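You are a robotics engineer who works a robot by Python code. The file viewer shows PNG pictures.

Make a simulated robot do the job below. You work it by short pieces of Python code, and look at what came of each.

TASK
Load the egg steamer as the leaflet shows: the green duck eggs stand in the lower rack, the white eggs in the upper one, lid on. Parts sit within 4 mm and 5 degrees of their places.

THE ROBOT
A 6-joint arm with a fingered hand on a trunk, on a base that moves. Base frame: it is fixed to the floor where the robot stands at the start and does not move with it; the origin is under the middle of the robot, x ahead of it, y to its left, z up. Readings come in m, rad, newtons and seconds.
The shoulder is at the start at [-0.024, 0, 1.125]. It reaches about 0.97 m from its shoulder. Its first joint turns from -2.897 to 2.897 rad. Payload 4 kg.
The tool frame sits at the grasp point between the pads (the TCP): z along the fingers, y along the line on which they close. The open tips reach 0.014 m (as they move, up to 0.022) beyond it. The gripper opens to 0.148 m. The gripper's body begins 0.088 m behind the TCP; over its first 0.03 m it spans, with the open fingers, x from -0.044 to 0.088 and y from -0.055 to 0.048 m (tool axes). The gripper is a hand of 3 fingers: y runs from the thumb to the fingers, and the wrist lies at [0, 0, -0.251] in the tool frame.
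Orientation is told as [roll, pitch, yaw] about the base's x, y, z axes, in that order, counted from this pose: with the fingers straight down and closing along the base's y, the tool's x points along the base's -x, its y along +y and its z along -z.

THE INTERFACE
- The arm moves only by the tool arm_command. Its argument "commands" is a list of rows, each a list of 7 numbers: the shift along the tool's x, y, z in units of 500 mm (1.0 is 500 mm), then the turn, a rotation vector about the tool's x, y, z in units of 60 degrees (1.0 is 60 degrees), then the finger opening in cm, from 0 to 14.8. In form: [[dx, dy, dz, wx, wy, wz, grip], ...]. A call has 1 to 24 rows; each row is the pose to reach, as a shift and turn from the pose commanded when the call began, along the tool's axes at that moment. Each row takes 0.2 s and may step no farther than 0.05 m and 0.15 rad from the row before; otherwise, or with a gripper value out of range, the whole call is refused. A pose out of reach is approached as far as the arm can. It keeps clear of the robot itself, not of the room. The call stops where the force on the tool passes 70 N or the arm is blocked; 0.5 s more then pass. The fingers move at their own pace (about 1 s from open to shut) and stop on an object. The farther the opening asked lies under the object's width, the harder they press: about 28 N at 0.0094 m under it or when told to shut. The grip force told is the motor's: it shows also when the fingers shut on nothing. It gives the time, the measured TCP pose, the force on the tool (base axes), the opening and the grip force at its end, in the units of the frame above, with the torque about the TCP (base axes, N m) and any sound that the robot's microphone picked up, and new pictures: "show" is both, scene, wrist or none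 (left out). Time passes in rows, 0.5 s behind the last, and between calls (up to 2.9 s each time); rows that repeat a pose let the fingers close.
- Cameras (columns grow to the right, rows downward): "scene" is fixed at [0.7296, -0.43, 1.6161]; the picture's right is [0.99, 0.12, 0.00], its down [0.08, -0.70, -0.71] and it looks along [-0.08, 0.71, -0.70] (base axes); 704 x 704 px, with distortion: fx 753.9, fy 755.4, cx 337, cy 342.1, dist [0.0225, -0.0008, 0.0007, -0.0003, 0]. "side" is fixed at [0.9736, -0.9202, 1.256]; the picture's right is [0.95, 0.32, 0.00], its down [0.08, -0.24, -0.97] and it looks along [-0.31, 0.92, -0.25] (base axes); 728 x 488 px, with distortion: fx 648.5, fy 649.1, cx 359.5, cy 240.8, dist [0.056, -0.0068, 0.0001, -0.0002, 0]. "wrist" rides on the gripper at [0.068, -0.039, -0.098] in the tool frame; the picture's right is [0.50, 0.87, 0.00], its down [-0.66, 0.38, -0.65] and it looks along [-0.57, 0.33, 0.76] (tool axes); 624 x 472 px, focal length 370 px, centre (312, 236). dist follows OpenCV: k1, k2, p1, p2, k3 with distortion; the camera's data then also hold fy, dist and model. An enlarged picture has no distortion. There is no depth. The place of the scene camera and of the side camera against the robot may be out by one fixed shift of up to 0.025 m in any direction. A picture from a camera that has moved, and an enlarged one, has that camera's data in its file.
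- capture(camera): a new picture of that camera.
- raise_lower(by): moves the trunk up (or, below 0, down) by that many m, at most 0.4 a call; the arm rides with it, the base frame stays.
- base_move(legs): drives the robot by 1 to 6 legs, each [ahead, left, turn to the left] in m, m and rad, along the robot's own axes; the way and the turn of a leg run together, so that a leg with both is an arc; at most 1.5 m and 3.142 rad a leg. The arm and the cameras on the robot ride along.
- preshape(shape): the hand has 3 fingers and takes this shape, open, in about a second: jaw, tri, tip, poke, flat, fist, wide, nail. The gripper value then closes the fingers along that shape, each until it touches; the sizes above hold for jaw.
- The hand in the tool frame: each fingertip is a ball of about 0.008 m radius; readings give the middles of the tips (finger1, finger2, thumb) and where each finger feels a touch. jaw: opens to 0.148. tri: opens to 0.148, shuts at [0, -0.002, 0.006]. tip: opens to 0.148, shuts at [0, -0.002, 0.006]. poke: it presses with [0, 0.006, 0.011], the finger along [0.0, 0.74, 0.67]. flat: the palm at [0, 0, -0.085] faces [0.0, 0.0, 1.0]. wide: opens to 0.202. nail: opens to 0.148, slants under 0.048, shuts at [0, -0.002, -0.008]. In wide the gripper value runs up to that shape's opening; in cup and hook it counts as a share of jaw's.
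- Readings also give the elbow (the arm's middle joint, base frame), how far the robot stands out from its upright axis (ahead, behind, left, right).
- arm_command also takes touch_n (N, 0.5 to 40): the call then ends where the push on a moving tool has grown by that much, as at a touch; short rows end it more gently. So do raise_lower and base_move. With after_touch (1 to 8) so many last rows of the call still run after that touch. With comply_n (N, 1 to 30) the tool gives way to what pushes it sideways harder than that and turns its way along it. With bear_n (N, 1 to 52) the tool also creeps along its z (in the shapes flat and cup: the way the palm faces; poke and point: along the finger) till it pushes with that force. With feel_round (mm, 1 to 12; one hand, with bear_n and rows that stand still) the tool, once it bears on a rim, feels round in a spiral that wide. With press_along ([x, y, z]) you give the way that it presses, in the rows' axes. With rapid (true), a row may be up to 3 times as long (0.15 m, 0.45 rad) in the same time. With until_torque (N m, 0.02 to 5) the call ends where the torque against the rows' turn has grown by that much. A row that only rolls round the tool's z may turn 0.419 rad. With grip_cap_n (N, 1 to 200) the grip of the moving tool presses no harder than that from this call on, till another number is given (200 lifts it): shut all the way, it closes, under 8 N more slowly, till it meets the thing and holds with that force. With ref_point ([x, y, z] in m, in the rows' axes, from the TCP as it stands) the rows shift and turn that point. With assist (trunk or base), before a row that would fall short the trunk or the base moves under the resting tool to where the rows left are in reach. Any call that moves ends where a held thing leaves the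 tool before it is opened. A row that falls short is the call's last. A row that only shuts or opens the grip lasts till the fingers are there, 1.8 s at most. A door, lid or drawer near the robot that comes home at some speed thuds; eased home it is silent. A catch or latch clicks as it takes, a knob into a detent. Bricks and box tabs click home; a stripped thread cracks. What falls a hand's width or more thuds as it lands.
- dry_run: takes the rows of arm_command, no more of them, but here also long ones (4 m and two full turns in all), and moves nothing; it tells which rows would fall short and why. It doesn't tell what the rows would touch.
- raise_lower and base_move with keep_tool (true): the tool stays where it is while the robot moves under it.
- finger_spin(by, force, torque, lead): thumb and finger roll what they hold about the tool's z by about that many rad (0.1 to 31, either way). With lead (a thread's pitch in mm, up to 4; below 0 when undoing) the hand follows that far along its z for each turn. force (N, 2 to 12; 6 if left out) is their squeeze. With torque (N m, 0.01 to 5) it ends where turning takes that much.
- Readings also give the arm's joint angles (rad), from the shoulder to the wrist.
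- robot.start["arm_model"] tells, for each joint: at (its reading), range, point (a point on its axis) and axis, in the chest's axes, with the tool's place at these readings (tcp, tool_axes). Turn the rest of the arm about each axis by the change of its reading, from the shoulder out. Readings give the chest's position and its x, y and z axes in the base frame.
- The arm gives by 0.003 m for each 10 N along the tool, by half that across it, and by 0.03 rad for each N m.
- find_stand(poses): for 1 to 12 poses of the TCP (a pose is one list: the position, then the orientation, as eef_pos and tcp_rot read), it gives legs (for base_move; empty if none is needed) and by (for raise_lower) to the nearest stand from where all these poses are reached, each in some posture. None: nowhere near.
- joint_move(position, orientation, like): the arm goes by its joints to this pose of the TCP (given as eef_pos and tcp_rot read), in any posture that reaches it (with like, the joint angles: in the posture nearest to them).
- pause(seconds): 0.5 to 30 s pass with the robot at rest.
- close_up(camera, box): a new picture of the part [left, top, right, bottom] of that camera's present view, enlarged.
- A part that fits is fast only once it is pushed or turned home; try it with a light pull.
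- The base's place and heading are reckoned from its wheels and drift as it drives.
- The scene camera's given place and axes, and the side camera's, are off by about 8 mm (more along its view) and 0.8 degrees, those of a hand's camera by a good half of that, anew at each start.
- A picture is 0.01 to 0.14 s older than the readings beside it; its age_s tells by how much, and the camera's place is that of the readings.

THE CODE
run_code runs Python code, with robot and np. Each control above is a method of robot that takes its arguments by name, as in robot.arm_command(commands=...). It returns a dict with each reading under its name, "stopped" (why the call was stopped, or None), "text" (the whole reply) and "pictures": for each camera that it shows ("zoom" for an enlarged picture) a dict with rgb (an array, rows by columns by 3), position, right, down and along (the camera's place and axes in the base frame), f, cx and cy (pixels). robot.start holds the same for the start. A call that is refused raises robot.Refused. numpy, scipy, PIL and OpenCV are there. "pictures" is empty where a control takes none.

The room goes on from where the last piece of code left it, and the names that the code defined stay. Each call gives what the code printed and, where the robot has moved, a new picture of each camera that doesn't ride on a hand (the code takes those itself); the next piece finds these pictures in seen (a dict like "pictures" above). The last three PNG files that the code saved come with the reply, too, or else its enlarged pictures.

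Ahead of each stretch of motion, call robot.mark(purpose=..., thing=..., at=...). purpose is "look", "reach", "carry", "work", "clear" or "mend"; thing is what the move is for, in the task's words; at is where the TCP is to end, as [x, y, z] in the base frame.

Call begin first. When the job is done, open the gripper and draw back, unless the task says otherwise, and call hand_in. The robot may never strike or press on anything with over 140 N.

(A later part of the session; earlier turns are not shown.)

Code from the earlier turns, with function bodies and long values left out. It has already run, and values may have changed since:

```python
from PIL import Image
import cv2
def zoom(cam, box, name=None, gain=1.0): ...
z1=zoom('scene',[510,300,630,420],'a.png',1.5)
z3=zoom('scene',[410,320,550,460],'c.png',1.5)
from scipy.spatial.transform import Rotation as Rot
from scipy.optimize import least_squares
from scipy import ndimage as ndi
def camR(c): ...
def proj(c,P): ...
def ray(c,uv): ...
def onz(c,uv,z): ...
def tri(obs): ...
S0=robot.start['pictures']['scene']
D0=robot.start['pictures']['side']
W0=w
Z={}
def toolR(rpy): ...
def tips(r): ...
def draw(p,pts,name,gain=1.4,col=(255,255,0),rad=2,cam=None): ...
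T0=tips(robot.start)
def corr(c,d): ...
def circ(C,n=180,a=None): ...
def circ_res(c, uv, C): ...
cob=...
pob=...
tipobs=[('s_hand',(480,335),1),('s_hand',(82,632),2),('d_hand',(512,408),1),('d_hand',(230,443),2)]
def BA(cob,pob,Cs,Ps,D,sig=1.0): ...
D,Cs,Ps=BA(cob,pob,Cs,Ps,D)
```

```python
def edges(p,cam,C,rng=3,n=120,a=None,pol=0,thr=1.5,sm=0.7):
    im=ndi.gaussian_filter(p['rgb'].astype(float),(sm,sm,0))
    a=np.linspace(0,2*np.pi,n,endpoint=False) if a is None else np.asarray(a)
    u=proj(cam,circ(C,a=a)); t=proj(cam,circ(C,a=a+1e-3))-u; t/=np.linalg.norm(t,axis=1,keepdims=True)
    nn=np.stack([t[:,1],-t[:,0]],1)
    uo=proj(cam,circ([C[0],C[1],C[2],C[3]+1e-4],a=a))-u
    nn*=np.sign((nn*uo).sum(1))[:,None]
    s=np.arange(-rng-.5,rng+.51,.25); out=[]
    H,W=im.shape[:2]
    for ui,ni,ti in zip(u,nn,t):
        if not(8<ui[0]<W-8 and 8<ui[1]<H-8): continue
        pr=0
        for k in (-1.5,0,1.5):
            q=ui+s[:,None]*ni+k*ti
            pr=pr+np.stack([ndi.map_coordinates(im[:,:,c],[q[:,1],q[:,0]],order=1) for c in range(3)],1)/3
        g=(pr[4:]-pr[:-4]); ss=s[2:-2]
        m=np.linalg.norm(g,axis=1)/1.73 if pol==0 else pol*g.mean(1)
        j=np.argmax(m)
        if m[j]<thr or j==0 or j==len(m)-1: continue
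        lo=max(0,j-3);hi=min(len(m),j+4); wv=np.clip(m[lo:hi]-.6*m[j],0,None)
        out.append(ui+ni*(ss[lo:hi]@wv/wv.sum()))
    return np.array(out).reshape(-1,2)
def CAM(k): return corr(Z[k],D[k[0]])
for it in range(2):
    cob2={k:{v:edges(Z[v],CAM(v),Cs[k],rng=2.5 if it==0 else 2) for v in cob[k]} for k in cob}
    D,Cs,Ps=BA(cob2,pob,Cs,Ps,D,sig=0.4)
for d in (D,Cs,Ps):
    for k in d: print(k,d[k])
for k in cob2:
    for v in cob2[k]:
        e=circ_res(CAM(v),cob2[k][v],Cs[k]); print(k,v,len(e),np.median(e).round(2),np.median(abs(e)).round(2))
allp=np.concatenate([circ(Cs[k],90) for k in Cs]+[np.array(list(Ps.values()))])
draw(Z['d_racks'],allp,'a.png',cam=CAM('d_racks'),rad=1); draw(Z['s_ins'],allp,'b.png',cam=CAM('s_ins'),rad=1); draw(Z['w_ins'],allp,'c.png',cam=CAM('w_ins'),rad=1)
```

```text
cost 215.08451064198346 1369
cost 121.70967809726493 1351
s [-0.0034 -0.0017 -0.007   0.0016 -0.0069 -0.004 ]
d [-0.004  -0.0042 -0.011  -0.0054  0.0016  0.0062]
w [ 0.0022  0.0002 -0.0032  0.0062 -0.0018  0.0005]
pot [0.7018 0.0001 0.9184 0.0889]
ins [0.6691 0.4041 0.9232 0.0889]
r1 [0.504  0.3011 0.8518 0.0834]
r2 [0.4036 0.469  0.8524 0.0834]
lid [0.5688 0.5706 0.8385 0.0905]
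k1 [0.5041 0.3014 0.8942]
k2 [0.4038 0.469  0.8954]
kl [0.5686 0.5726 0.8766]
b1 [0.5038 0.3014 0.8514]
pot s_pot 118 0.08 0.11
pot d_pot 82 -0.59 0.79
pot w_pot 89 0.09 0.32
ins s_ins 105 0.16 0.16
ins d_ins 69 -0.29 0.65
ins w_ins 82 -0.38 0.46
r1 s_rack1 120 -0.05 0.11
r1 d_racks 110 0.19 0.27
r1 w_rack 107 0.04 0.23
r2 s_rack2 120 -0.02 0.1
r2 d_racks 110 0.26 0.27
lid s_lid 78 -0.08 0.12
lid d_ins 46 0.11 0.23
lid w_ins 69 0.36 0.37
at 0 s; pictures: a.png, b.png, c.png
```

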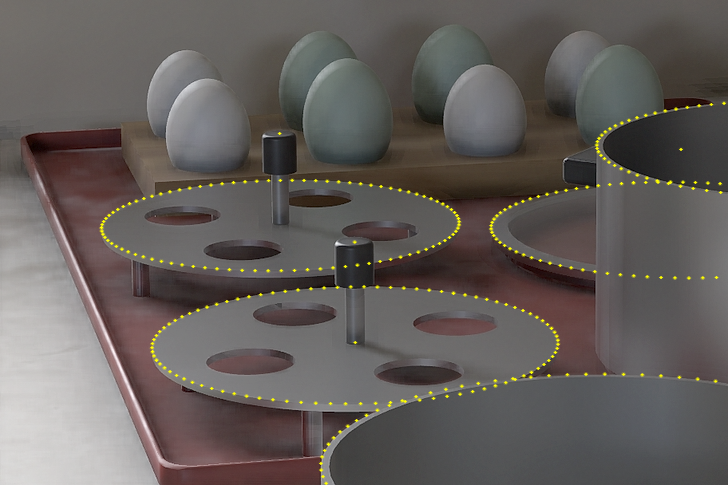

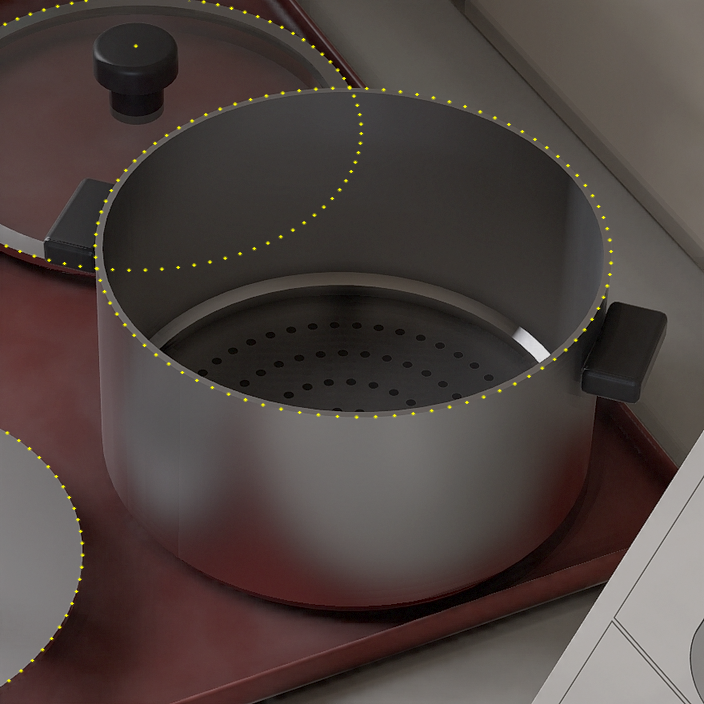

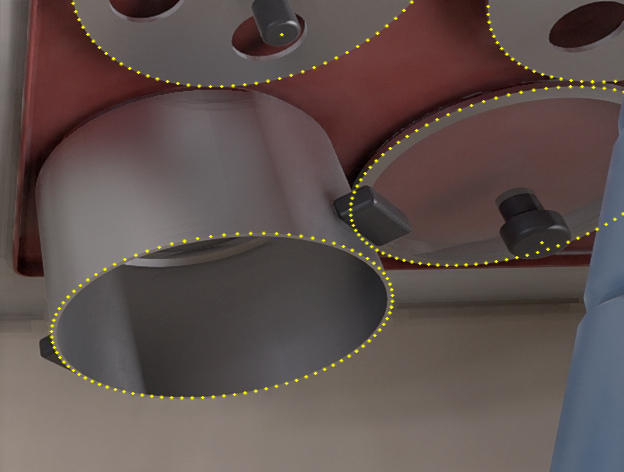

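```python
def fitc(obs,C0,free=(0,1,3)):
    C0=np.array(C0,float); free=list(free)
    def f(x):
        C=C0.copy();C[free]=x
        return np.concatenate([circ_res(c,uv,C) for c,uv in obs if len(uv)])
    s=least_squares(f,C0[free],loss='soft_l1',f_scale=.4,x_scale=.01); C=C0.copy();C[free]=s.x
    return C,float(np.median(abs(s.fun)))
H={}
for k,v,pts in (('r1','s_rack1',[(229,223),(481,224),(463,406),(199,406)]),('r2','s_rack2',[(394,218),(521,332),(316,431),(188,312)])):
    H[k]=[]
    for uv in pts:
        c=onz(CAM(v),uv,Cs[k][2])[0]; C=np.r_[c,.0175]
        for rg in (4,2): C,e=fitc([(CAM(v),edges(Z[v],CAM(v),C,rng=rg,n=60))],C)
        H[k].append(C); d=C[:2]-Cs[k][:2]
        print(k,C,round(e,2),'rad',np.linalg.norm(d).round(4),'ang',np.degrees(np.arctan2(d[1],d[0])).round(1))
for k,v in (('pot','s_pot'),('ins','s_ins')):
    C=Cs[k].copy();C[3]-=.0025
    for rg in (3,2): C,e=fitc([(CAM(v),edges(Z[v],CAM(v),C,rng=rg,pol=1))],C)
    print(k,'inner',C,e)
# heights
print('pot near bottom',[ (z,np.linalg.norm(onz(CAM('s_pot'),(350,689),z)[0,:2]-Cs['pot'][:2]).round(4),np.linalg.norm(onz(CAM('d_pot'),(345,447),z)[0,:2]-Cs['pot'][:2]).round(4)) for z in (.82,.825,.83,.835)])
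print('pot floor edge',[ (z,np.linalg.norm(onz(CAM('s_pot'),(340,203),z)[0,:2]-Cs['pot'][:2]).round(4)) for z in (.82,.825,.83,.835)])
for nm,uv in (('ins bottom',(360,606)),('ins step top',(345,272)),('ins step in',(345,286))):
    print(nm,[ (z,np.linalg.norm(onz(CAM('s_ins'),uv,z)[0,:2]-Cs['ins'][:2]).round(4)) for z in (.825,.83,.835,.84,.845)])
print('leaflet corner',tri([(corr(S0,D['s']),(386,417)),(corr(W0,D['w']),(300,310))]))
print('r1 leg foot',tri([(CAM('s_rack1'),(327,576)),(CAM('d_racks'),(314,457))]))
print('r2 leg foot',tri([(CAM('s_rack2'),(154,491)),(CAM('d_racks'),(141,294))]))
print('pot handle near', tri([(CAM('s_pot'),(562,584)),(CAM('d_pot'),(468,259))]), tri([(CAM('s_pot'),(648,497)),(CAM('d_pot'),(551,239))]))
print('pot handle far', tri([(CAM('s_pot'),(77,119)),(CAM('w_pot'),(494,213))]), tri([(CAM('s_pot'),(163,58)),(CAM('w_pot'),(535,271))]))
print('ins handle left', tri([(CAM('s_ins'),(46,240)),(CAM('d_ins'),(199,170))]))
# eggs
eg={'w1':((142,408),(208,130)),'g1':((301,362),(347,114)),'w2':((457,331),(485,116)),'g2':((606,287),(620,102)),
    'w3':((98,323),(186,100)),'g3':((252,280),(321,88)),'g4':((403,244),(453,81)),'w4':((548,216),(583,80))}
for k,(a,b) in eg.items(): print(k,tri([(CAM('s_egg'),a),(CAM('d_racks'),b)]))
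print('board corner top',tri([(CAM('s_egg'),(98,500)),(CAM('d_racks'),(155,182))]),tri([(CAM('s_egg'),(17,338)),(CAM('d_racks'),(121,123))]))
```

```text
r1 [0.4653 0.3317 0.8518 0.018 ] 0.06 rad 0.0493 ang 141.6
r1 [0.5345 0.3398 0.8518 0.018 ] 0.07 rad 0.0493 ang 51.7
r1 [0.5426 0.2705 0.8518 0.018 ] 0.06 rad 0.0493 ang -38.4
r1 [0.4734 0.2624 0.8518 0.018 ] 0.05 rad 0.0493 ang -128.3
r2 [0.4021 0.5183 0.8524 0.018 ] 0.08 rad 0.0493 ang 91.8
r2 [0.4528 0.4704 0.8524 0.018 ] 0.06 rad 0.0492 ang 1.7
r2 [0.405  0.4198 0.8524 0.018 ] 0.05 rad 0.0493 ang -88.4
r2 [0.3544 0.4676 0.8524 0.018 ] 0.07 rad 0.0492 ang -178.4
pot inner [0.7018 0.0001 0.9184 0.0864] 0.08911150657500033
ins inner [0.6691 0.4042 0.9232 0.0864] 0.09073772581586499
pot near bottom [(0.82, np.float64(0.0867), np.float64(0.0789)), (0.825, np.float64(0.0889), np.float64(0.0893)), (0.83, np.float64(0.0911), np.float64(0.0997)), (0.835, np.float64(0.0932), np.float64(0.1101))]
pot floor edge [(0.82, np.float64(0.089)), (0.825, np.float64(0.0857)), (0.83, np.float64(0.0824)), (0.835, np.float64(0.0791))]
ins bottom [(0.825, np.float64(0.0796)), (0.83, np.float64(0.0844)), (0.835, np.float64(0.0892)), (0.84, np.float64(0.094)), (0.845, np.float64(0.0988))]
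ins step top [(0.825, np.float64(0.1017)), (0.83, np.float64(0.0957)), (0.835, np.float64(0.0897)), (0.84, np.float64(0.0837)), (0.845, np.float64(0.0778))]
ins step in [(0.825, np.float64(0.0933)), (0.83, np.float64(0.0873)), (0.835, np.float64(0.0814)), (0.84, np.float64(0.0755)), (0.845, np.float64(0.0695))]
leaflet corner (array([0.7235, 0.2277, 0.8257]), [0.0017545103300397765, 0.0017545103300396312])
r1 leg foot (array([0.5127, 0.2302, 0.8253]), [0.0003712096330426031, 0.00037120963304259193])
r2 leg foot (array([0.3553, 0.416 , 0.8277]), [0.0002316037364793541, 0.00023160373647934627])
pot handle near (array([ 0.7723, -0.0849,  0.9029]), [0.00026716608458789696, 0.00026716608458774864]) (array([ 0.7959, -0.0553,  0.9024]), [0.00021308885019228084, 0.0002130888501922982])
pot handle far (array([0.6081, 0.0567, 0.9024]), [0.0002728086649104291, 0.00027280866491060117]) (array([0.6325, 0.0836, 0.9028]), [9.570562481807292e-05, 9.570562481814336e-05])
ins handle left (array([0.5601, 0.4121, 0.9069]), [1.5190967170479103e-05, 1.5190967170365872e-05])
w1 (array([0.3149, 0.5926, 0.8632]), [0.00022826362454482672, 0.00022826362454500128])
g1 (array([0.3772, 0.628 , 0.8683]), [0.00020859607648384497, 0.00020859607648389685])
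w2 (array([0.4381, 0.6684, 0.8628]), [8.273099020917972e-05, 8.2730990209219e-05])
g2 (array([0.4996, 0.7067, 0.8663]), [7.056578724911987e-05, 7.056578724906322e-05])
w3 (array([0.2768, 0.6537, 0.8633]), [0.0007036119688917675, 0.0007036119688918234])
g3 (array([0.3379, 0.6929, 0.8658]), [0.0004313647267863365, 0.000431364726786323])
g4 (array([0.3996, 0.7308, 0.8659]), [0.0005574507998758948, 0.0005574507998758802])
w4 (array([0.4611, 0.7683, 0.8628]), [0.00019197794383076476, 0.0001919779438308034])
board corner top (array([0.305 , 0.5484, 0.8456]), [0.0006218834538790241, 0.0006218834538789764]) (array([0.2336, 0.6633, 0.8456]), [0.00013297247667890772, 0.00013297247667895152])
at 0 s; pictures: none, as the robot has not moved
```

```python
def onplane(c,uv,p0,n):
    d=ray(c,uv); t=((np.array(p0)-c['position'])@n)/(d@n); return c['position']+d*t[:,None]
SC=corr(S0,D['s']); DC=corr(D0,D['d']); WC=corr(W0,D['w'])
L1=tri([(SC,(386,417)),(WC,(300,310))])[0]; L2=tri([(SC,(506,224)),(DC,(508,153))]); L3=tri([(SC,(560,583)),(DC,(533,338))])
print(L1,L2,L3)
L2=L2[0];L3=L3[0]
n=np.cross(L2-L1,L3-L1);n/=np.linalg.norm(n); ex=np.cross([0,0,1],n);ex/=np.linalg.norm(ex)
if ex@(L3-L1)<0: ex=-ex
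ey=np.cross(n,ex); ey*=np.sign(ey[2]); print(n,ex,ey,np.degrees(np.arctan2(ex[1],ex[0])))
def rect(p,cam,x0,x1,y0,y1,s):
    X,Y=np.meshgrid(np.arange(x0,x1,s),np.arange(y1,y0,-s))
    P=L1+X.reshape(-1,1)*ex+Y.reshape(-1,1)*ey; u=proj(cam,P).astype(np.float32)
    im=cv2.remap(p['rgb'],u[:,0].reshape(X.shape),u[:,1].reshape(X.shape),cv2.INTER_CUBIC)
    return np.clip(255*(im/255.)**(1/1.6),0,255).astype(np.uint8)
Z['s_leaf']=zoom('scene',[380,215,704,539])
Image.fromarray(rect(Z['s_leaf'],CAM('s_leaf'),0,.42,0,.32,.0004)).save('a.png')
Image.fromarray(rect(z1,corr(z1,D['s']),0.10,.22,0.175,.285,.00014)).save('b.png')
Image.fromarray(rect(z3,corr(z3,D['s']),0.0,.22,0.085,.195,.0002)).save('c.png')
# finger 2 profile
tcp=np.array(robot.start['eef_pos']); rd=np.array([.866,.5,0]); nn=np.array([-.5,.866,0])
for nm,uv in dict(base=(405,205),j2=(470,296),j3=(499,364),tipend=(514,426),tipL=(488,400),tipR=(533,395),palm=(312,208),wristc=(308,60),wrL=(241,60),wrR=(375,60),cam=(73,150),camlow=(113,186)).items():
    p=onplane(CAM('d_hand'),uv,tcp,nn)[0]-tcp; print(nm,(p@rd).round(4),(-p[2]).round(4))
print('foot',onz(SC,(47,690),.05),onz(SC,(15,590),.3))
print('table edge',onz(SC,[(155,345),(247,700),(310,142),(60,203)],.822))
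print('table leg',onz(SC,(146,477),0))
print('sill',tri([(SC,(55,145)),(DC,(254,185))]))
```

```text
[0.7235 0.2277 0.8257] (array([0.841 , 0.3059, 1.093 ]), [0.002278163061149901, 0.002278163061149823]) (array([ 0.9222, -0.0127,  0.8654]), [0.0003065816062540957, 0.0003065816062542412])
[ 0.718   0.5165 -0.4666] [ 0.584  -0.8118 -0.    ] [0.3787 0.2725 0.8845] -54.267759875889645
base 0.0384 -0.0913
j2 0.0661 -0.0494
j3 0.0783 -0.0177
tipend 0.0843 0.0117
tipL 0.0726 -0.001
tipR 0.0937 -0.0027
palm -0.0032 -0.0906
wristc -0.0014 -0.1555
wrL -0.0306 -0.1557
wrR 0.028 -0.1554
cam -0.1053 -0.1176
camlow -0.0894 -0.1017
foot [[0.096  0.0954 0.05  ]] [[0.0697 0.1751 0.3   ]]
table edge [[ 0.3749  0.3255  0.822 ]
 [ 0.6094 -0.1529  0.822 ]
 [ 0.5211  0.9325  0.822 ]
 [ 0.1013  0.6606  0.822 ]]
table leg [[0.1217 0.6467 0.    ]]
sill (array([0.1136, 0.674 , 0.9319]), [0.0021911714819436556, 0.0021911714819435528])
at 0 s; pictures: a.png, b.png, c.png
```

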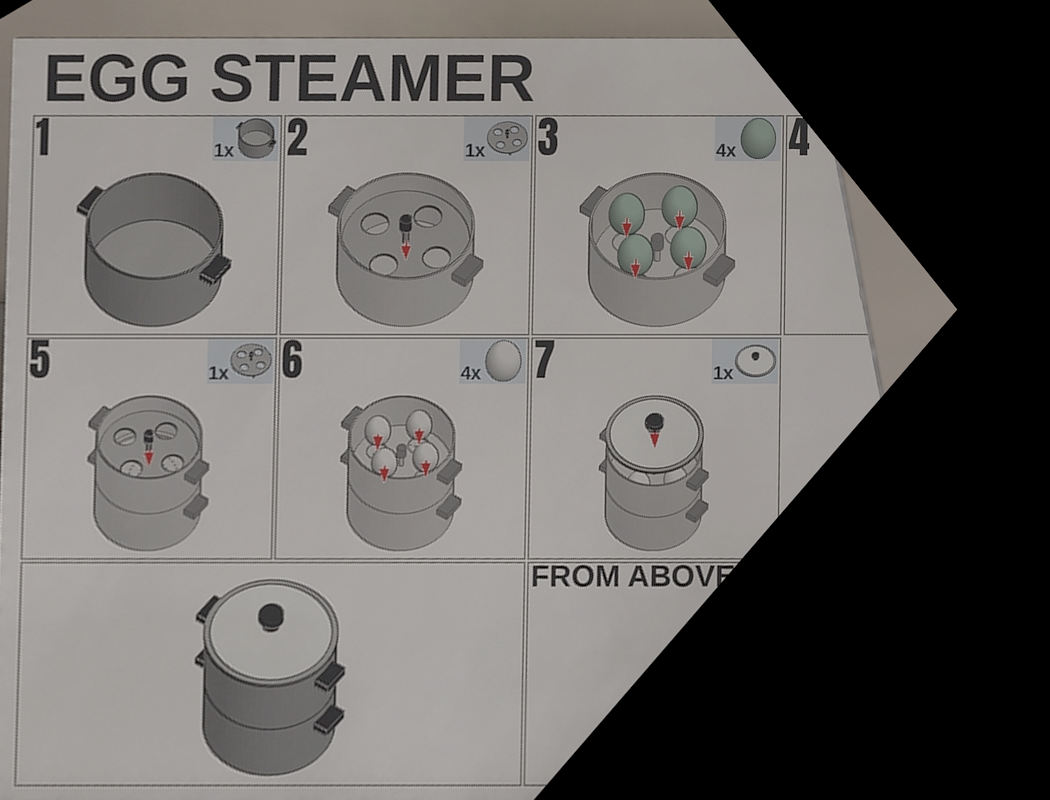

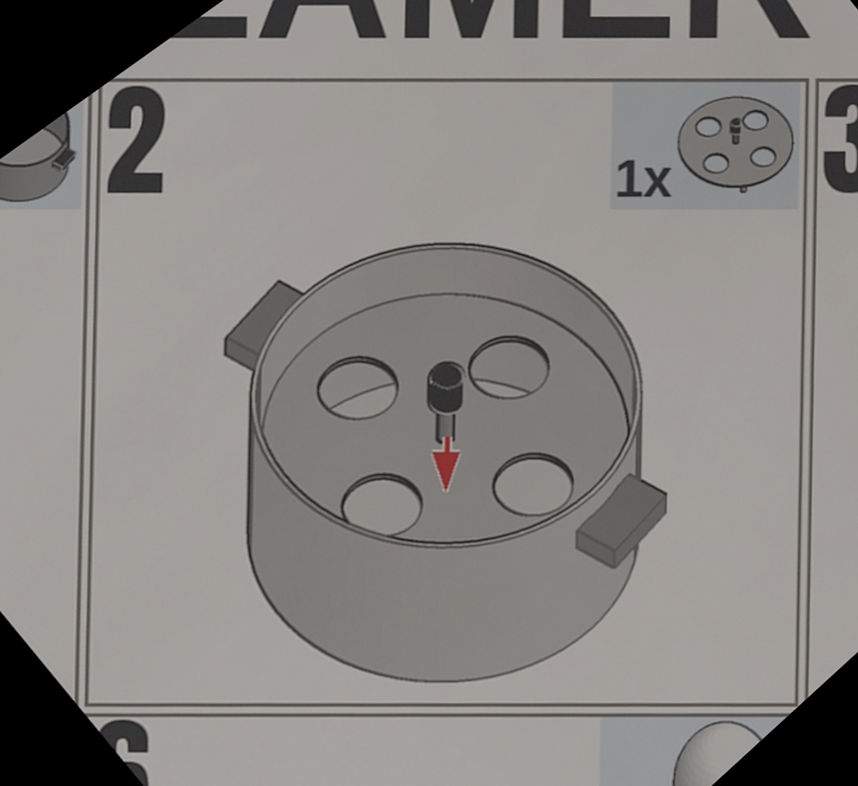

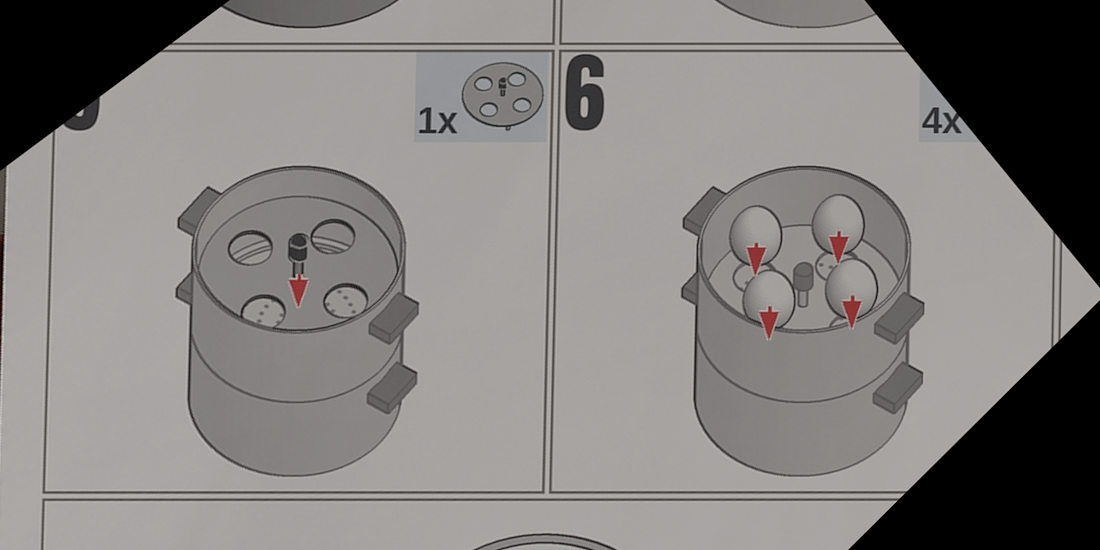

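```python
poses=[[.75,-.03,.87,0,0,0],[.75,-.03,1.08,0,0,0],[.461,.768,.865,0,0,.6],[.50,.707,.865,0,0,.6],[.50,.707,1.0,0,0,.6],[.277,.654,.865,0,0,.6],[.669,.404,.92,0,0,0],[.504,.30,.88,0,0,0],[.404,.469,.88,0,0,0]]
r=robot.find_stand(poses=poses); print(r['text'])
p=zoom('scene',[0,100,352,704],'a.png',1.8)
p2=zoom('side',[0,100,400,488],'b.png',1.6)
print(onz(WC,[(85,121),(300,107),(550,93)],.822))
print(onz(SC,[(247,700),(190,555),(140,425),(85,290)],.822))
print('post',tri([(SC,(640,560)),(DC,(462,215))]), onz(DC,(445,470),.822), onz(DC,(325,448),.822))
```

```text
legs: [[0.225, 0.225, 0.0]]
by: 0.0
[[ 0.5727 -0.0936  0.822 ]
 [ 0.4559  0.0822  0.822 ]
 [ 0.3279  0.2787  0.822 ]]
[[ 0.6094 -0.1529  0.822 ]
 [ 0.5124 -0.0034  0.822 ]
 [ 0.3981  0.176   0.822 ]
 [ 0.2298  0.4329  0.822 ]]
post (array([ 0.8759, -0.1405,  1.0939]), [0.04624372747300455, 0.04624372747300425]) [[ 0.8547 -0.3056  0.822 ]] [[ 0.7155 -0.3084  0.822 ]]
at 0 s; pictures: scene, side, a.png, b.png
```

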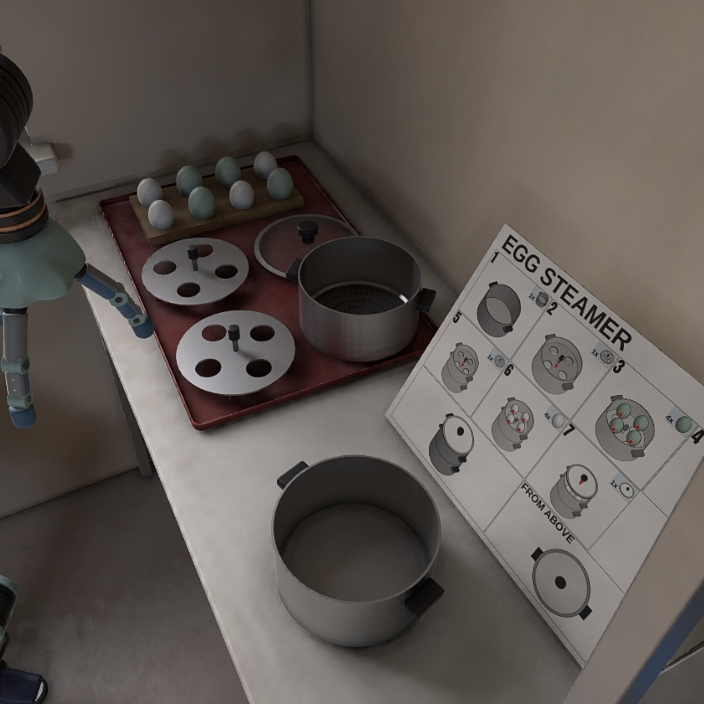

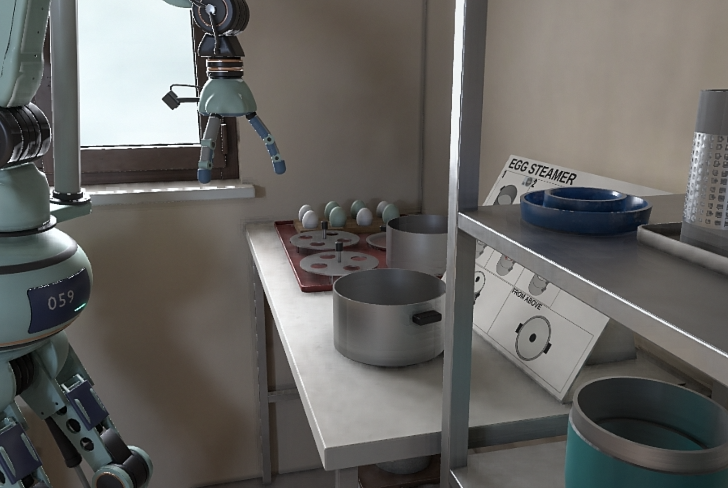

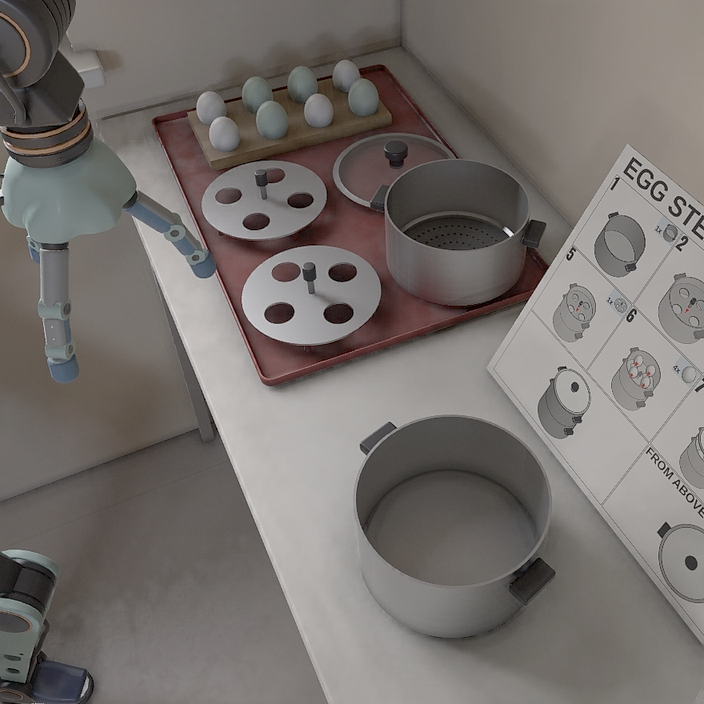

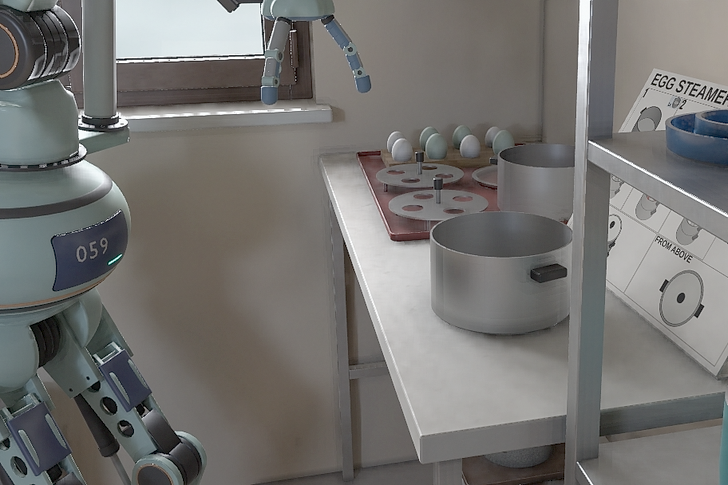

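```python
robot.mark(purpose='reach',thing='lower rack',at=[0.51,0.38,1.077])
r=robot.base_move(legs=[[0.19,0.16,0.35]])
print(r['text']); last=r
w1=robot.capture(camera='wrist')['pictures']['wrist']
Image.fromarray(w1['rgb']).save('c.png')
```

```text
t: 2.4
eef_pos: [0.5069, 0.3868, 1.0773]
tcp_rot: [0.0, -0.001, 0.362]
force: [0.2, -0.9, 1.0]
torque: [-0.05, 0.04, 0.0]
opening: 0.148
gripper_force: 0.0
shape: jaw
fingertips: [[0.0712, 0.0411, 0.0063], [-0.0711, 0.0409, 0.0063], [0.0, -0.0824, 0.006]]
joint angles: [-0.155, 0.079, 0.0, 1.937, -0.024, 0.995, -1.403]
elbow: [0.2398, 0.2308, 1.4826]
trunk travel left (down, up): [-0.275, 0.042]
robot x, y, heading: [0.1571, 0.1886, 0.364]
stands out: [0.48, 0.278, 0.342, 0.26]
chest position: [0.1068, 0.1703, 1.13]
chest axes: [[0.9272, 0.3502, -0.1326], [-0.3534, 0.9355, -0.0002], [0.124, 0.0471, 0.9912]]
at 2 s; pictures: scene, side, c.png
```

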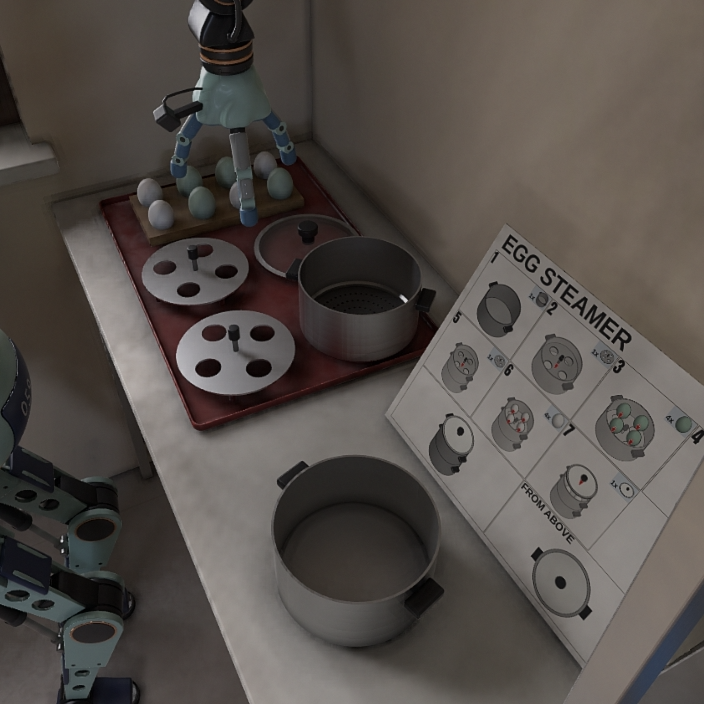

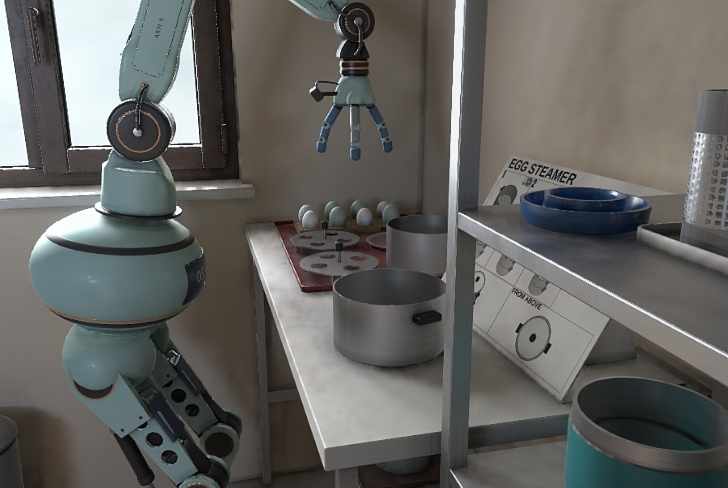

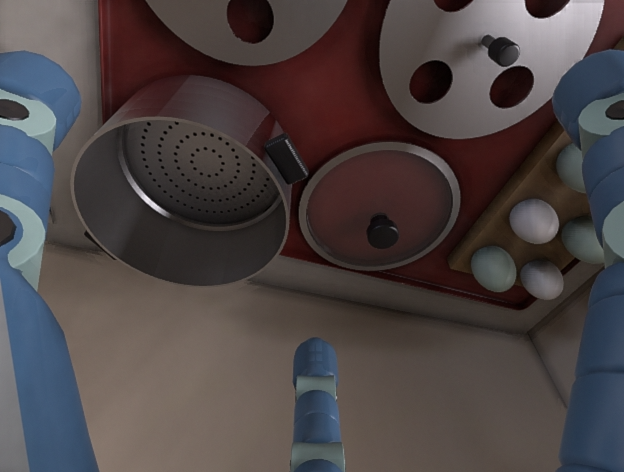

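```python
T1=tips(last); R1=last
Z['s_hand1']=zoom('scene',[145,60,315,230]); draw(Z['s_hand1'],T1,'a.png',cam=CAM('s_hand1'))
Z['d_hand1']=zoom('side',[290,60,412,165]); draw(Z['d_hand1'],T1,'b.png',cam=CAM('d_hand1'))
Z['w1']=w1
allp=np.concatenate([circ(Cs[k],90) for k in Cs]+[np.array(list(Ps.values()))])
Z['w1a']=zoom('wrist',[60,0,310,290]); Z['w1b']=zoom('wrist',[290,0,620,310])
draw(w1,allp,'c.png',cam=corr(w1,D['w']),rad=1)
```

```text
at 2 s; pictures: a.png, b.png, c.png
```

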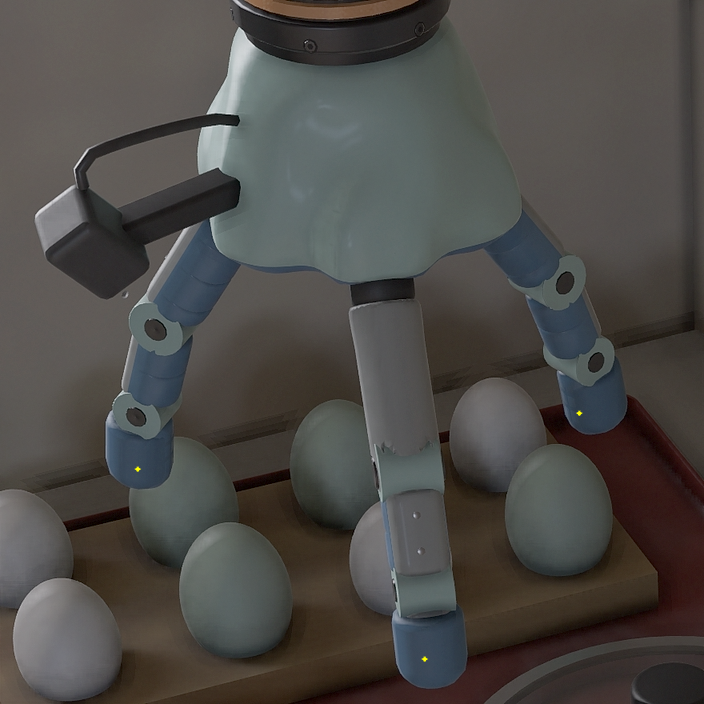

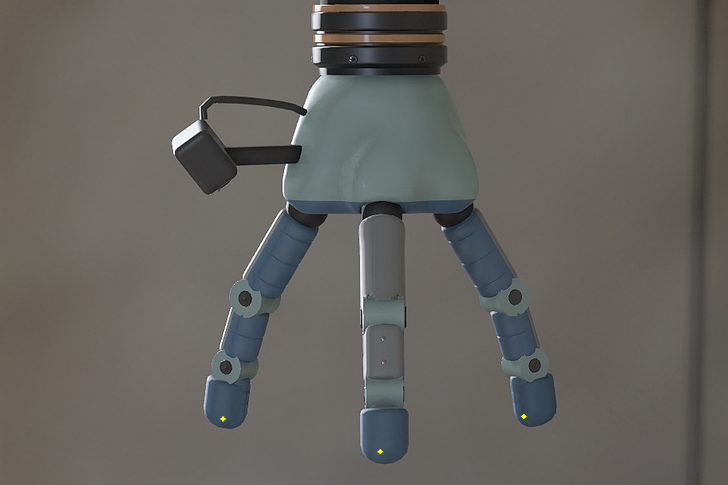

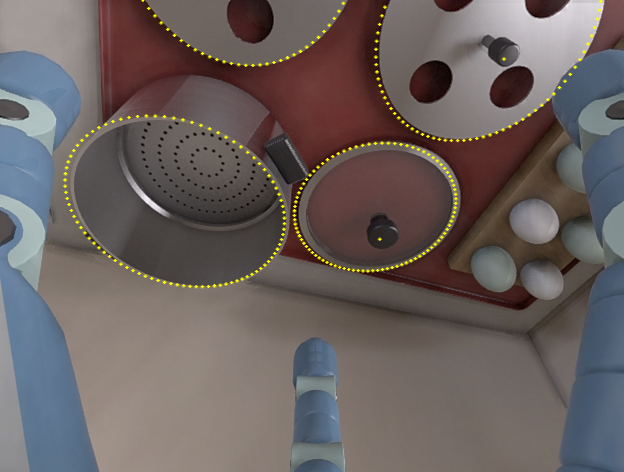

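```python
POSE={}  # wrist views: tool pose and whether taken before the drive
for k in ('w_pot','w_rack','w_ins'): POSE[k]=(toolR(robot.start['tcp_rot']),True)
for k in ('w1','w1a','w1b'): POSE[k]=(toolR(R1['tcp_rot']),False)
D['w']=np.zeros(6); D['b']=np.zeros(6); D['t']=np.zeros(2)
def drift(P,D): return Rot.from_rotvec(D['b'][3:]).apply(P)+D['b'][:3]
def CAMD(k,D):
    if k[0]!='w': return corr(Z[k],D[k[0]])
    R,st=POSE[k]; c=corr(Z[k],np.r_[R@D['w'][:3],R@D['w'][3:]])
    if st: c=corr(c,np.r_[drift(c['position'],D)-c['position'],D['b'][3:]])
    return c
def CAM(k): return CAMD(k,D)
def vtip(r,D,i):
    f=np.array(r['fingertips'][i]); rad=np.r_[f[:2]/np.linalg.norm(f[:2]),0]
    return np.array(r['eef_pos'])+toolR(r['tcp_rot'])@(f+rad*D['t'][0]+[0,0,D['t'][1]])
tipobs=[('s_hand',(483,330),robot.start,1),('s_hand',(82,624),robot.start,2),('d_hand',(512,404),robot.start,1),('d_hand',(230,437),robot.start,2),
 ('s_hand1',(140,456),R1,0),('s_hand1',(596,404),R1,1),('s_hand1',(431,653),R1,2),('d_hand1',(225,408),R1,0),('d_hand1',(535,406),R1,1),('d_hand1',(384.5,440),R1,2)]
def BA(cob,pob,Cs,Ps,D,sig=1.0):
    ck=list(cob);pk=list(pob)
    x0=np.concatenate([D['s'],D['d'],D['w'],D['b'],D['t']]+[Cs[k] for k in ck]+[Ps[k] for k in pk]); n0=26
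    views=set(v for k in ck for v in cob[k])|set(v for k in pk for v in pob[k])|set(t[0] for t in tipobs)
    def un(x):
        D={'s':x[:6],'d':x[6:12],'w':x[12:18],'b':x[18:24],'t':x[24:26]}
        C=dict(Cs);C.update({k:x[n0+4*i:n0+4+4*i] for i,k in enumerate(ck)}); o=n0+4*len(ck)
        P=dict(Ps);P.update({k:x[o+3*i:o+3+3*i] for i,k in enumerate(pk)})
        return D,C,P
    def f(x):
        D,C,P=un(x); cam={k:CAMD(k,D) for k in views}; r=[]
        for k in ck:
            for v,uv in cob[k].items():
                if len(uv): r.append(circ_res(cam[v],uv,C[k])/sig/max(1,np.sqrt(len(uv)/12))/(2 if v[0]=='d' else 1))
        for k in pk:
            for v,uv in pob[k].items(): r.append((proj(cam[v],P[k])[0]-uv)/1.5)
        for v,uv,rr,i in tipobs:
            t=vtip(rr,D,i)
            if rr is robot.start: t=drift(t,D)
            r.append((proj(cam[v],t)[0]-uv)/2.5)
        r+= [D['w'][:3]/.003,D['w'][3:]/.006,D['s'][3:]/.01,D['d'][3:]/.01,(D['s'][:3]-D['d'][:3])/.01,(D['s'][:3]+D['d'][:3])/2/.016,
             D['b']/[.006,.006,.0007,.001,.001,.012],(D['t']-[0,-.003])/[.002,.0015]]
        return np.concatenate(r)
    s=least_squares(f,x0,loss='soft_l1',x_scale=0.01)
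    print('cost',round(s.cost,1),len(s.fun))
    return un(s.x)
def show():
    for d in (D,Cs,Ps):
        for k in d: print(k,d[k])
pob['k2']['w1']=(508.5,54); pob['kl']['w1']=(383,235.5)
cob3={k:dict(v) for k,v in cob2.items()}
cob3['ins']['w1']=[(72,185),(150,117),(291,215),(205,286)]
cob3['lid']['w1']=[(299,212),(385,142),(461,198),(372,271)]
cob3['r2']['w1']=[(379,55),(460,138)]
cob3['r1']['w1']=[(250,66)]
D,Cs,Ps=BA(cob3,pob,Cs,Ps,D,sig=.6)
for k in ('ins','lid','r2','r1'): del cob3[k]['w1']
for it in range(2):
    for k,v in (('ins','w1a'),('lid','w1b'),('r2','w1b'),('r1','w1a')):
        cob3[k][v]=edges(Z[v],CAM(v),Cs[k],rng=2.5 if it==0 else 1.8)
    D,Cs,Ps=BA(cob3,pob,Cs,Ps,D,sig=.4)
show()
for k in cob3:
    for v in cob3[k]:
        e=circ_res(CAM(v),cob3[k][v],Cs[k]); print(k,v,len(e),np.median(e).round(2),np.median(abs(e)).round(2))
for v,uv,rr,i in tipobs:
    t=vtip(rr,D,i); t=drift(t,D) if rr is robot.start else t
    print(v,proj(CAM(v),t)[0]-uv)
allp=np.concatenate([circ(Cs[k],90) for k in Cs]+[np.array(list(Ps.values()))])
draw(Z['w1a'],allp,'a.png',cam=CAM('w1a'),rad=1);draw(Z['w1b'],allp,'b.png',cam=CAM('w1b'),rad=1)
```

```text
cost 48.9 1386
cost 122.0 1682
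cost 108.5 1679
s [ 0.0025  0.0018 -0.008   0.0016 -0.0069  0.0071]
d [ 0.0076  0.002  -0.0124 -0.0059  0.0017  0.0173]
w [-0.0011  0.0022  0.0032  0.0006 -0.0022  0.0011]
b [ 0.0005  0.0005 -0.0011  0.0057  0.0008  0.0126]
t [ 0.002  -0.0037]
pot [0.7029 0.0038 0.9164 0.0891]
ins [0.6656 0.4086 0.9207 0.0891]
r1 [0.5014 0.3032 0.8495 0.0836]
r2 [0.3989 0.4706 0.8497 0.0835]
lid [0.5633 0.5741 0.8359 0.0907]
k1 [0.5014 0.3036 0.8919]
k2 [0.399  0.4704 0.893 ]
kl [0.5631 0.5753 0.8745]
b1 [0.5012 0.3036 0.849 ]
pot s_pot 118 -0.0 0.1
pot d_pot 82 -0.78 0.88
pot w_pot 89 0.06 0.25
ins s_ins 105 0.17 0.17
ins d_ins 69 -0.11 0.68
ins w_ins 82 -0.46 0.53
ins w1a 79 -0.21 0.29
r1 s_rack1 120 -0.08 0.11
r1 d_racks 110 0.02 0.24
r1 w_rack 107 0.06 0.17
r1 w1a 41 -0.0 0.14
r2 s_rack2 120 0.03 0.11
r2 d_racks 110 0.23 0.26
r2 w1b 64 -0.03 0.1
lid s_lid 78 -0.09 0.13
lid d_ins 46 0.08 0.14
lid w_ins 69 0.25 0.27
lid w1b 120 0.1 0.2
s_hand [-0.174   2.7327]
s_hand [4.2736 4.6815]
d_hand [0.4069 1.1545]
d_hand [1.3852 2.7462]
s_hand1 [-0.5234 -0.6237]
s_hand1 [-2.0232 -3.1779]
s_hand1 [-0.138  -0.7378]
d_hand1 [-0.1805 -1.5296]
d_hand1 [-1.521  -1.6615]
d_hand1 [-1.097  -0.6337]
at 2 s; pictures: a.png, b.png
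```

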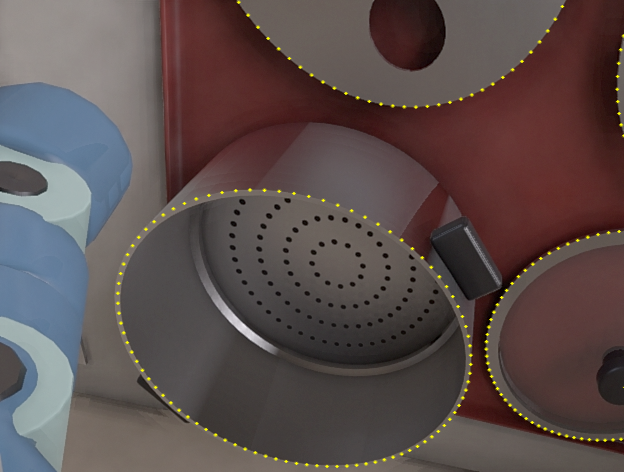

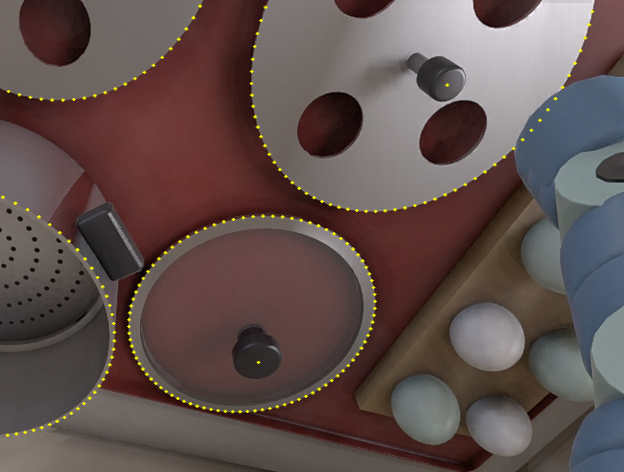

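```python
for c,r in ((W0,robot.start),(w1,R1)):
    R=toolR(r['tcp_rot']); print(R.T@(c['position']-r['eef_pos']),(camR(c)@R).ravel())
AM=robot.start['arm_model']
def fk(q,r=None,links=False):
    r=r or last
    R=np.eye(3);t=np.zeros(3);pts=[]
    for i in range(7):
        a=np.array(AM['axis'][i]);p=np.array(AM['point'][i])
        pts.append(R@p+t)
        if np.linalg.norm(a)<.5: continue
        Ri=Rot.from_rotvec(a/np.linalg.norm(a)*(q[i]-AM['at'][i])).as_matrix()
        t=R@(p-Ri@p)+t; R=R@Ri
    C=np.array(r['chest axes']).T; c=np.array(r['chest position'])
    P=C@(R@np.array(AM['tcp'])+t)+c; Rt=C@R@np.array(AM['tool_axes']).T
    return (P,Rt,[C@p+c for p in pts]) if links else (P,Rt)
def ik(P,R,q0=None):
    q0=np.array(last['joint angles'] if q0 is None else q0,float); ix=[0,1,3,4,5,6]
    def f(x):
        q=q0.copy();q[ix]=x;p,Rt=fk(q)
        return np.r_[p-P,.3*Rot.from_matrix(Rt@R.T).as_rotvec()]
    s=least_squares(f,q0[ix]); q=q0.copy();q[ix]=s.x
    return q,np.linalg.norm(s.fun)
p,R=fk(last['joint angles']);print(p,last['eef_pos'],Rot.from_matrix(R@np.diag([-1,1,-1])).as_euler('xyz'))
def Ry(yaw): return toolR([0,0,yaw])
for nm,P in dict(r1=[.501,.303,.88],pot=[.703,.004,.88],potfar=[.74,-.03,.87],pothi=[.74,-.03,1.08],w4=[.455,.77,.865],w4h=[.455,.77,1.0],r2=[.399,.47,.88]).items():
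    print(nm,*ik(np.array(P),Ry(.36)))
# insert handles and pot handles
print(onz(CAM('s_pot'),[(562,584),(648,497),(77,119),(163,58)],.9007))
print(onz(CAM('s_ins'),[(46,240),(88,180),(640,385),(667,317)],.905))
print(onz(CAM('w1a'),[(464,219),(501,286)],.905))
for k,v in (('r1','s_rack1'),('r2','s_rack2')):
    for C in H[k]:
        uv=proj(corr(Z[v],np.array([-0.0034,-0.0017,-0.007,0.0016,-0.0069,-0.004])),C[:3])
        c=onz(CAM(v),uv,Cs[k][2])[0]; d=c[:2]-Cs[k][:2]; print(k,c,np.degrees(np.arctan2(d[1],d[0])).round(1))
# knob sizes
def width(v,a,b,P):
    c=CAM(v); n=np.array(P)-c['position']; n/=np.linalg.norm(n); q=onplane(c,[a,b],P,n); return np.linalg.norm(q[0]-q[1])
def zat(v,uv,xy,off=0):
    c=CAM(v); n=np.r_[np.array(xy[:2])-c['position'][:2],0]; n/=np.linalg.norm(n); return onplane(c,uv,np.r_[xy[:2],0]-n*off,n)[0,2]
print('knob dia',width('d_racks',(335,265),(374,265),Ps['k1']),'stem',width('d_racks',(346,315),(364,315),Ps['k1']),'head bottom',zat('d_racks',(355,288),Ps['k1'],.0078))
print('lid knob',width('s_lid',(295,245),(411,245),Ps['kl']),'stem',width('s_lid',(318,305),(392,305),Ps['kl']),'head bottom',zat('s_lid',(354,297),Ps['kl'],.017),'stem bottom',zat('s_lid',(354,326),Ps['kl'],.011))
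```

```text
[ 0.0695 -0.0411 -0.0962] [ 0.4983  0.867  -0.0015 -0.6564  0.3761 -0.6539 -0.5664  0.3269  0.7565]
[ 0.0685 -0.0408 -0.0968] [ 0.4994  0.8663 -0.0011 -0.6565  0.3776 -0.653  -0.5653  0.3268  0.7574]
[0.507  0.3868 1.0769] [0.5069, 0.3868, 1.0773] [-0.      0.0009  0.3601]
r1 [ 0.0396  0.378   0.      2.2291  0.014   0.4014 -1.6217] 6.3581978883136345e-09
pot [ 0.6676  0.7784  0.      1.4228  0.1109  0.8387 -2.3072] 3.8196441062566704e-13
potfar [ 0.6999  0.913   0.      1.1782  0.1053  0.951  -2.3265] 3.872027763875863e-10
pothi [ 0.729   0.6974  0.      0.967   0.0903  1.3785 -2.3116] 6.596850675979431e-11
w4 [-0.7146  1.0145  0.      0.9819 -0.1004  1.0463 -0.8091] 1.944685592324863e-12
w4h [-0.7324  0.8585  0.      0.8932 -0.0922  1.2915 -0.8161] 5.806852984786468e-13
r2 [-0.4734  0.4005  0.      2.2105 -0.1497  0.4159 -0.9628] 6.068452651176296e-15
[[ 0.7742 -0.0805  0.9007]
 [ 0.7979 -0.0507  0.9007]
 [ 0.6085  0.0589  0.9007]
 [ 0.6326  0.0868  0.9007]]
[[0.5565 0.4147 0.905 ]
 [0.5657 0.4503 0.905 ]
 [0.7678 0.3656 0.905 ]
 [0.7758 0.402  0.905 ]]
[[0.5543 0.4119 0.905 ]
 [0.5643 0.4512 0.905 ]]
r1 [0.4623 0.3334 0.8495] 142.3
r1 [0.5315 0.3423 0.8495] 52.4
r1 [0.5404 0.273  0.8495] -37.7
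r1 [0.4712 0.2642 0.8495] -127.7
r2 [0.3968 0.52   0.8497] 92.4
r2 [0.4481 0.4726 0.8497] 2.3
r2 [0.4008 0.4213 0.8497] -87.7
r2 [0.3495 0.4687 0.8497] -177.7
knob dia 0.015947632330182634 stem 0.007360260689131876 head bottom 0.8743618889971414
lid knob 0.03383839171001695 stem 0.021633110963166433 head bottom 0.863248250191899 stem bottom 0.8482468137545358
at 2 s; pictures: none, as the robot has not moved
```

```python
from scipy.spatial.transform import Slerp
cmd={'P':np.array([0.5070,0.3868,1.0771]),'R':Ry(0.3611),'g':14.8}
def rows_for(poses):
    P0,R0=cmd['P'],cmd['R']
    return [[float(v) for v in np.r_[R0.T@(P-P0)/.5,Rot.from_matrix(R0.T@R).as_rotvec()/(np.pi/3),g]] for P,R,g in poses]
def plan(wps,v=.22,acc=.5,w=.65,blend=.05,vend=None,slow=0.):
    # wps: (P,R or None,grip or None); rounded corners, smooth speed; returns one pose for each 0.2 s
    Pp=[cmd['P']];Rr=[cmd['R']];G=[cmd['g']]
    for P,R,g in wps: Pp.append(np.array(P,float));Rr.append(Rr[-1] if R is None else R);G.append(G[-1] if g is None else g)
    n=len(Pp)-1; Pp=np.array(Pp); L=np.linalg.norm(np.diff(Pp,axis=0),axis=1)+1e-9
    s=np.linspace(0,n,400*n+1); X=np.stack([np.interp(s,np.arange(n+1),Pp[:,k]) for k in range(3)],1)
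    bl=np.broadcast_to(blend,max(n-1,1))
    for i in range(1,n):
        a=min(bl[i-1]/L[i-1],.5 if i>1 else .9);b=min(bl[i-1]/L[i],.5 if i<n-1 else .9)
        if bl[i-1]<=0: continue
        A=Pp[i]+(Pp[i-1]-Pp[i])*a;B=Pp[i]+(Pp[i+1]-Pp[i])*b
        m=(s>=i-a)&(s<=i+b); t=np.where(s[m]<i,(s[m]-i+a)/a*.5,.5+(s[m]-i)/b*.5)[:,None]
        X[m]=(1-t)**2*A+2*t*(1-t)*Pp[i]+t*t*B
    RR=Slerp(np.arange(n+1),Rot.from_matrix(np.array(Rr)))(s); GG=np.interp(s,np.arange(n+1),G)
    dl=np.linalg.norm(np.diff(X,axis=0),axis=1); da=(RR[1:]*RR[:-1].inv()).magnitude()
    dl=np.maximum(np.maximum(dl,da*v/w),1e-9); S=np.r_[0,np.cumsum(dl)]
    vv=np.minimum(v,np.sqrt(2*acc*np.minimum(S,S[-1]-S))+.004)
    if vend: vv=np.minimum(vv,np.sqrt(vend**2+2*acc*np.clip(S[-1]-slow-S,0,None)))
    T=np.r_[0,np.cumsum(dl/((vv[1:]+vv[:-1])/2))]; N=max(1,int(np.ceil(T[-1]/.2)))
    j=np.clip(np.searchsorted(T,np.linspace(0,T[-1],N+1)[1:]),0,len(s)-1); j[-1]=len(s)-1
    return [(X[k],RR[k].as_matrix(),float(np.clip(GG[k],0,20.2))) for k in j]
LOG=[]
def brief(r):
    print('t',r['t'],'stop',r['stopped'],'pos',r['eef_pos'],'rot',r['tcp_rot'],'F',r['force'],'T',r['torque'],'open',r['opening'],'gf',r['gripper_force'])
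    print('  ',' | '.join(l for l in r['text'].split('\n') if not l.startswith(('t:','eef_pos','tcp_rot','force:','torque:','opening','gripper_force','shape','elbow','trunk','robot x','stands','chest'))))
def run(poses,**kw):
    global last
    while poses:
        part,poses=poses[:24],poses[24:]
        r=robot.arm_command(commands=rows_for(part),**kw); last=r
        if r['stopped']:
            cmd.update(P=np.array(r['eef_pos']),R=toolR(r['tcp_rot']),g=part[-1][2]); break
        cmd.update(P=part[-1][0],R=part[-1][1],g=part[-1][2])
    LOG.append((dict(cmd),{k:v for k,v in r.items() if k!='pictures'}))
    brief(r); print('   err',np.array(r['eef_pos'])-cmd['P'],Rot.from_matrix(toolR(r['tcp_rot'])@cmd['R'].T).as_rotvec())
    return r
def wshot(name,box=None):
    Z[name]=robot.capture(camera='wrist')['pictures']['wrist'] if box is None else zoom('wrist',box)
    POSE[name]=(toolR(last['tcp_rot']),False); return Z[name]
K1=np.array([.5014,.3033,.892])
tgt=np.array([K1[0],K1[1],.94])
pl=plan([(tgt+[0,0,.05],None,6.0),(tgt,None,4.6)])
print(len(pl)); 
robot.mark(purpose='reach',thing='lower rack',at=[.5014,.3033,.891])
r=run(pl)
R2=last
wshot('w2'); allp=np.concatenate([circ(Cs[k],90) for k in Cs]+[np.array(list(Ps.values())),tips(last)])
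draw(Z['w2'],allp,'a.png',cam=CAM('w2'),rad=1)
u=proj(corr(D0,D['d']),np.array(last['eef_pos'])+[0,0,.04])[0]
Z['d_hand2']=zoom('side',[int(u[0]-61),int(u[1]-41),int(u[0]+61),int(u[1]+41)]); draw(Z['d_hand2'],tips(last),'b.png',cam=CAM('d_hand2'))
u=proj(corr(S0,D['s']),np.array(last['eef_pos'])+[0,0,.03])[0]
Z['s_hand2']=zoom('scene',[int(u[0]-70),int(u[1]-70),int(u[0]+70),int(u[1]+70)]); draw(Z['s_hand2'],tips(last),'c.png',cam=CAM('s_hand2'))
```

```text
6
t 4.0 stop None pos [0.5011, 0.3025, 0.9394] rot [0.0, -0.001, 0.362] F [0.1, -0.7, -0.6] T [-0.01, -0.03, 0.0] open 0.067 gf 0.0
   fingertips: [[0.0314, 0.0178, 0.0061], [-0.0315, 0.0178, 0.0054], [0.0002, -0.0479, 0.0057]] | joint angles: [0.04, 0.232, 0.0, 2.211, 0.01, 0.565, -1.62] | joints allow a turn about the tool's z of: [4.538, -1.396]
   err [-0.0003 -0.0008 -0.0006] [ 0.0004 -0.0009  0.0009]
at 4 s; pictures: scene, side, a.png, b.png, c.png
```

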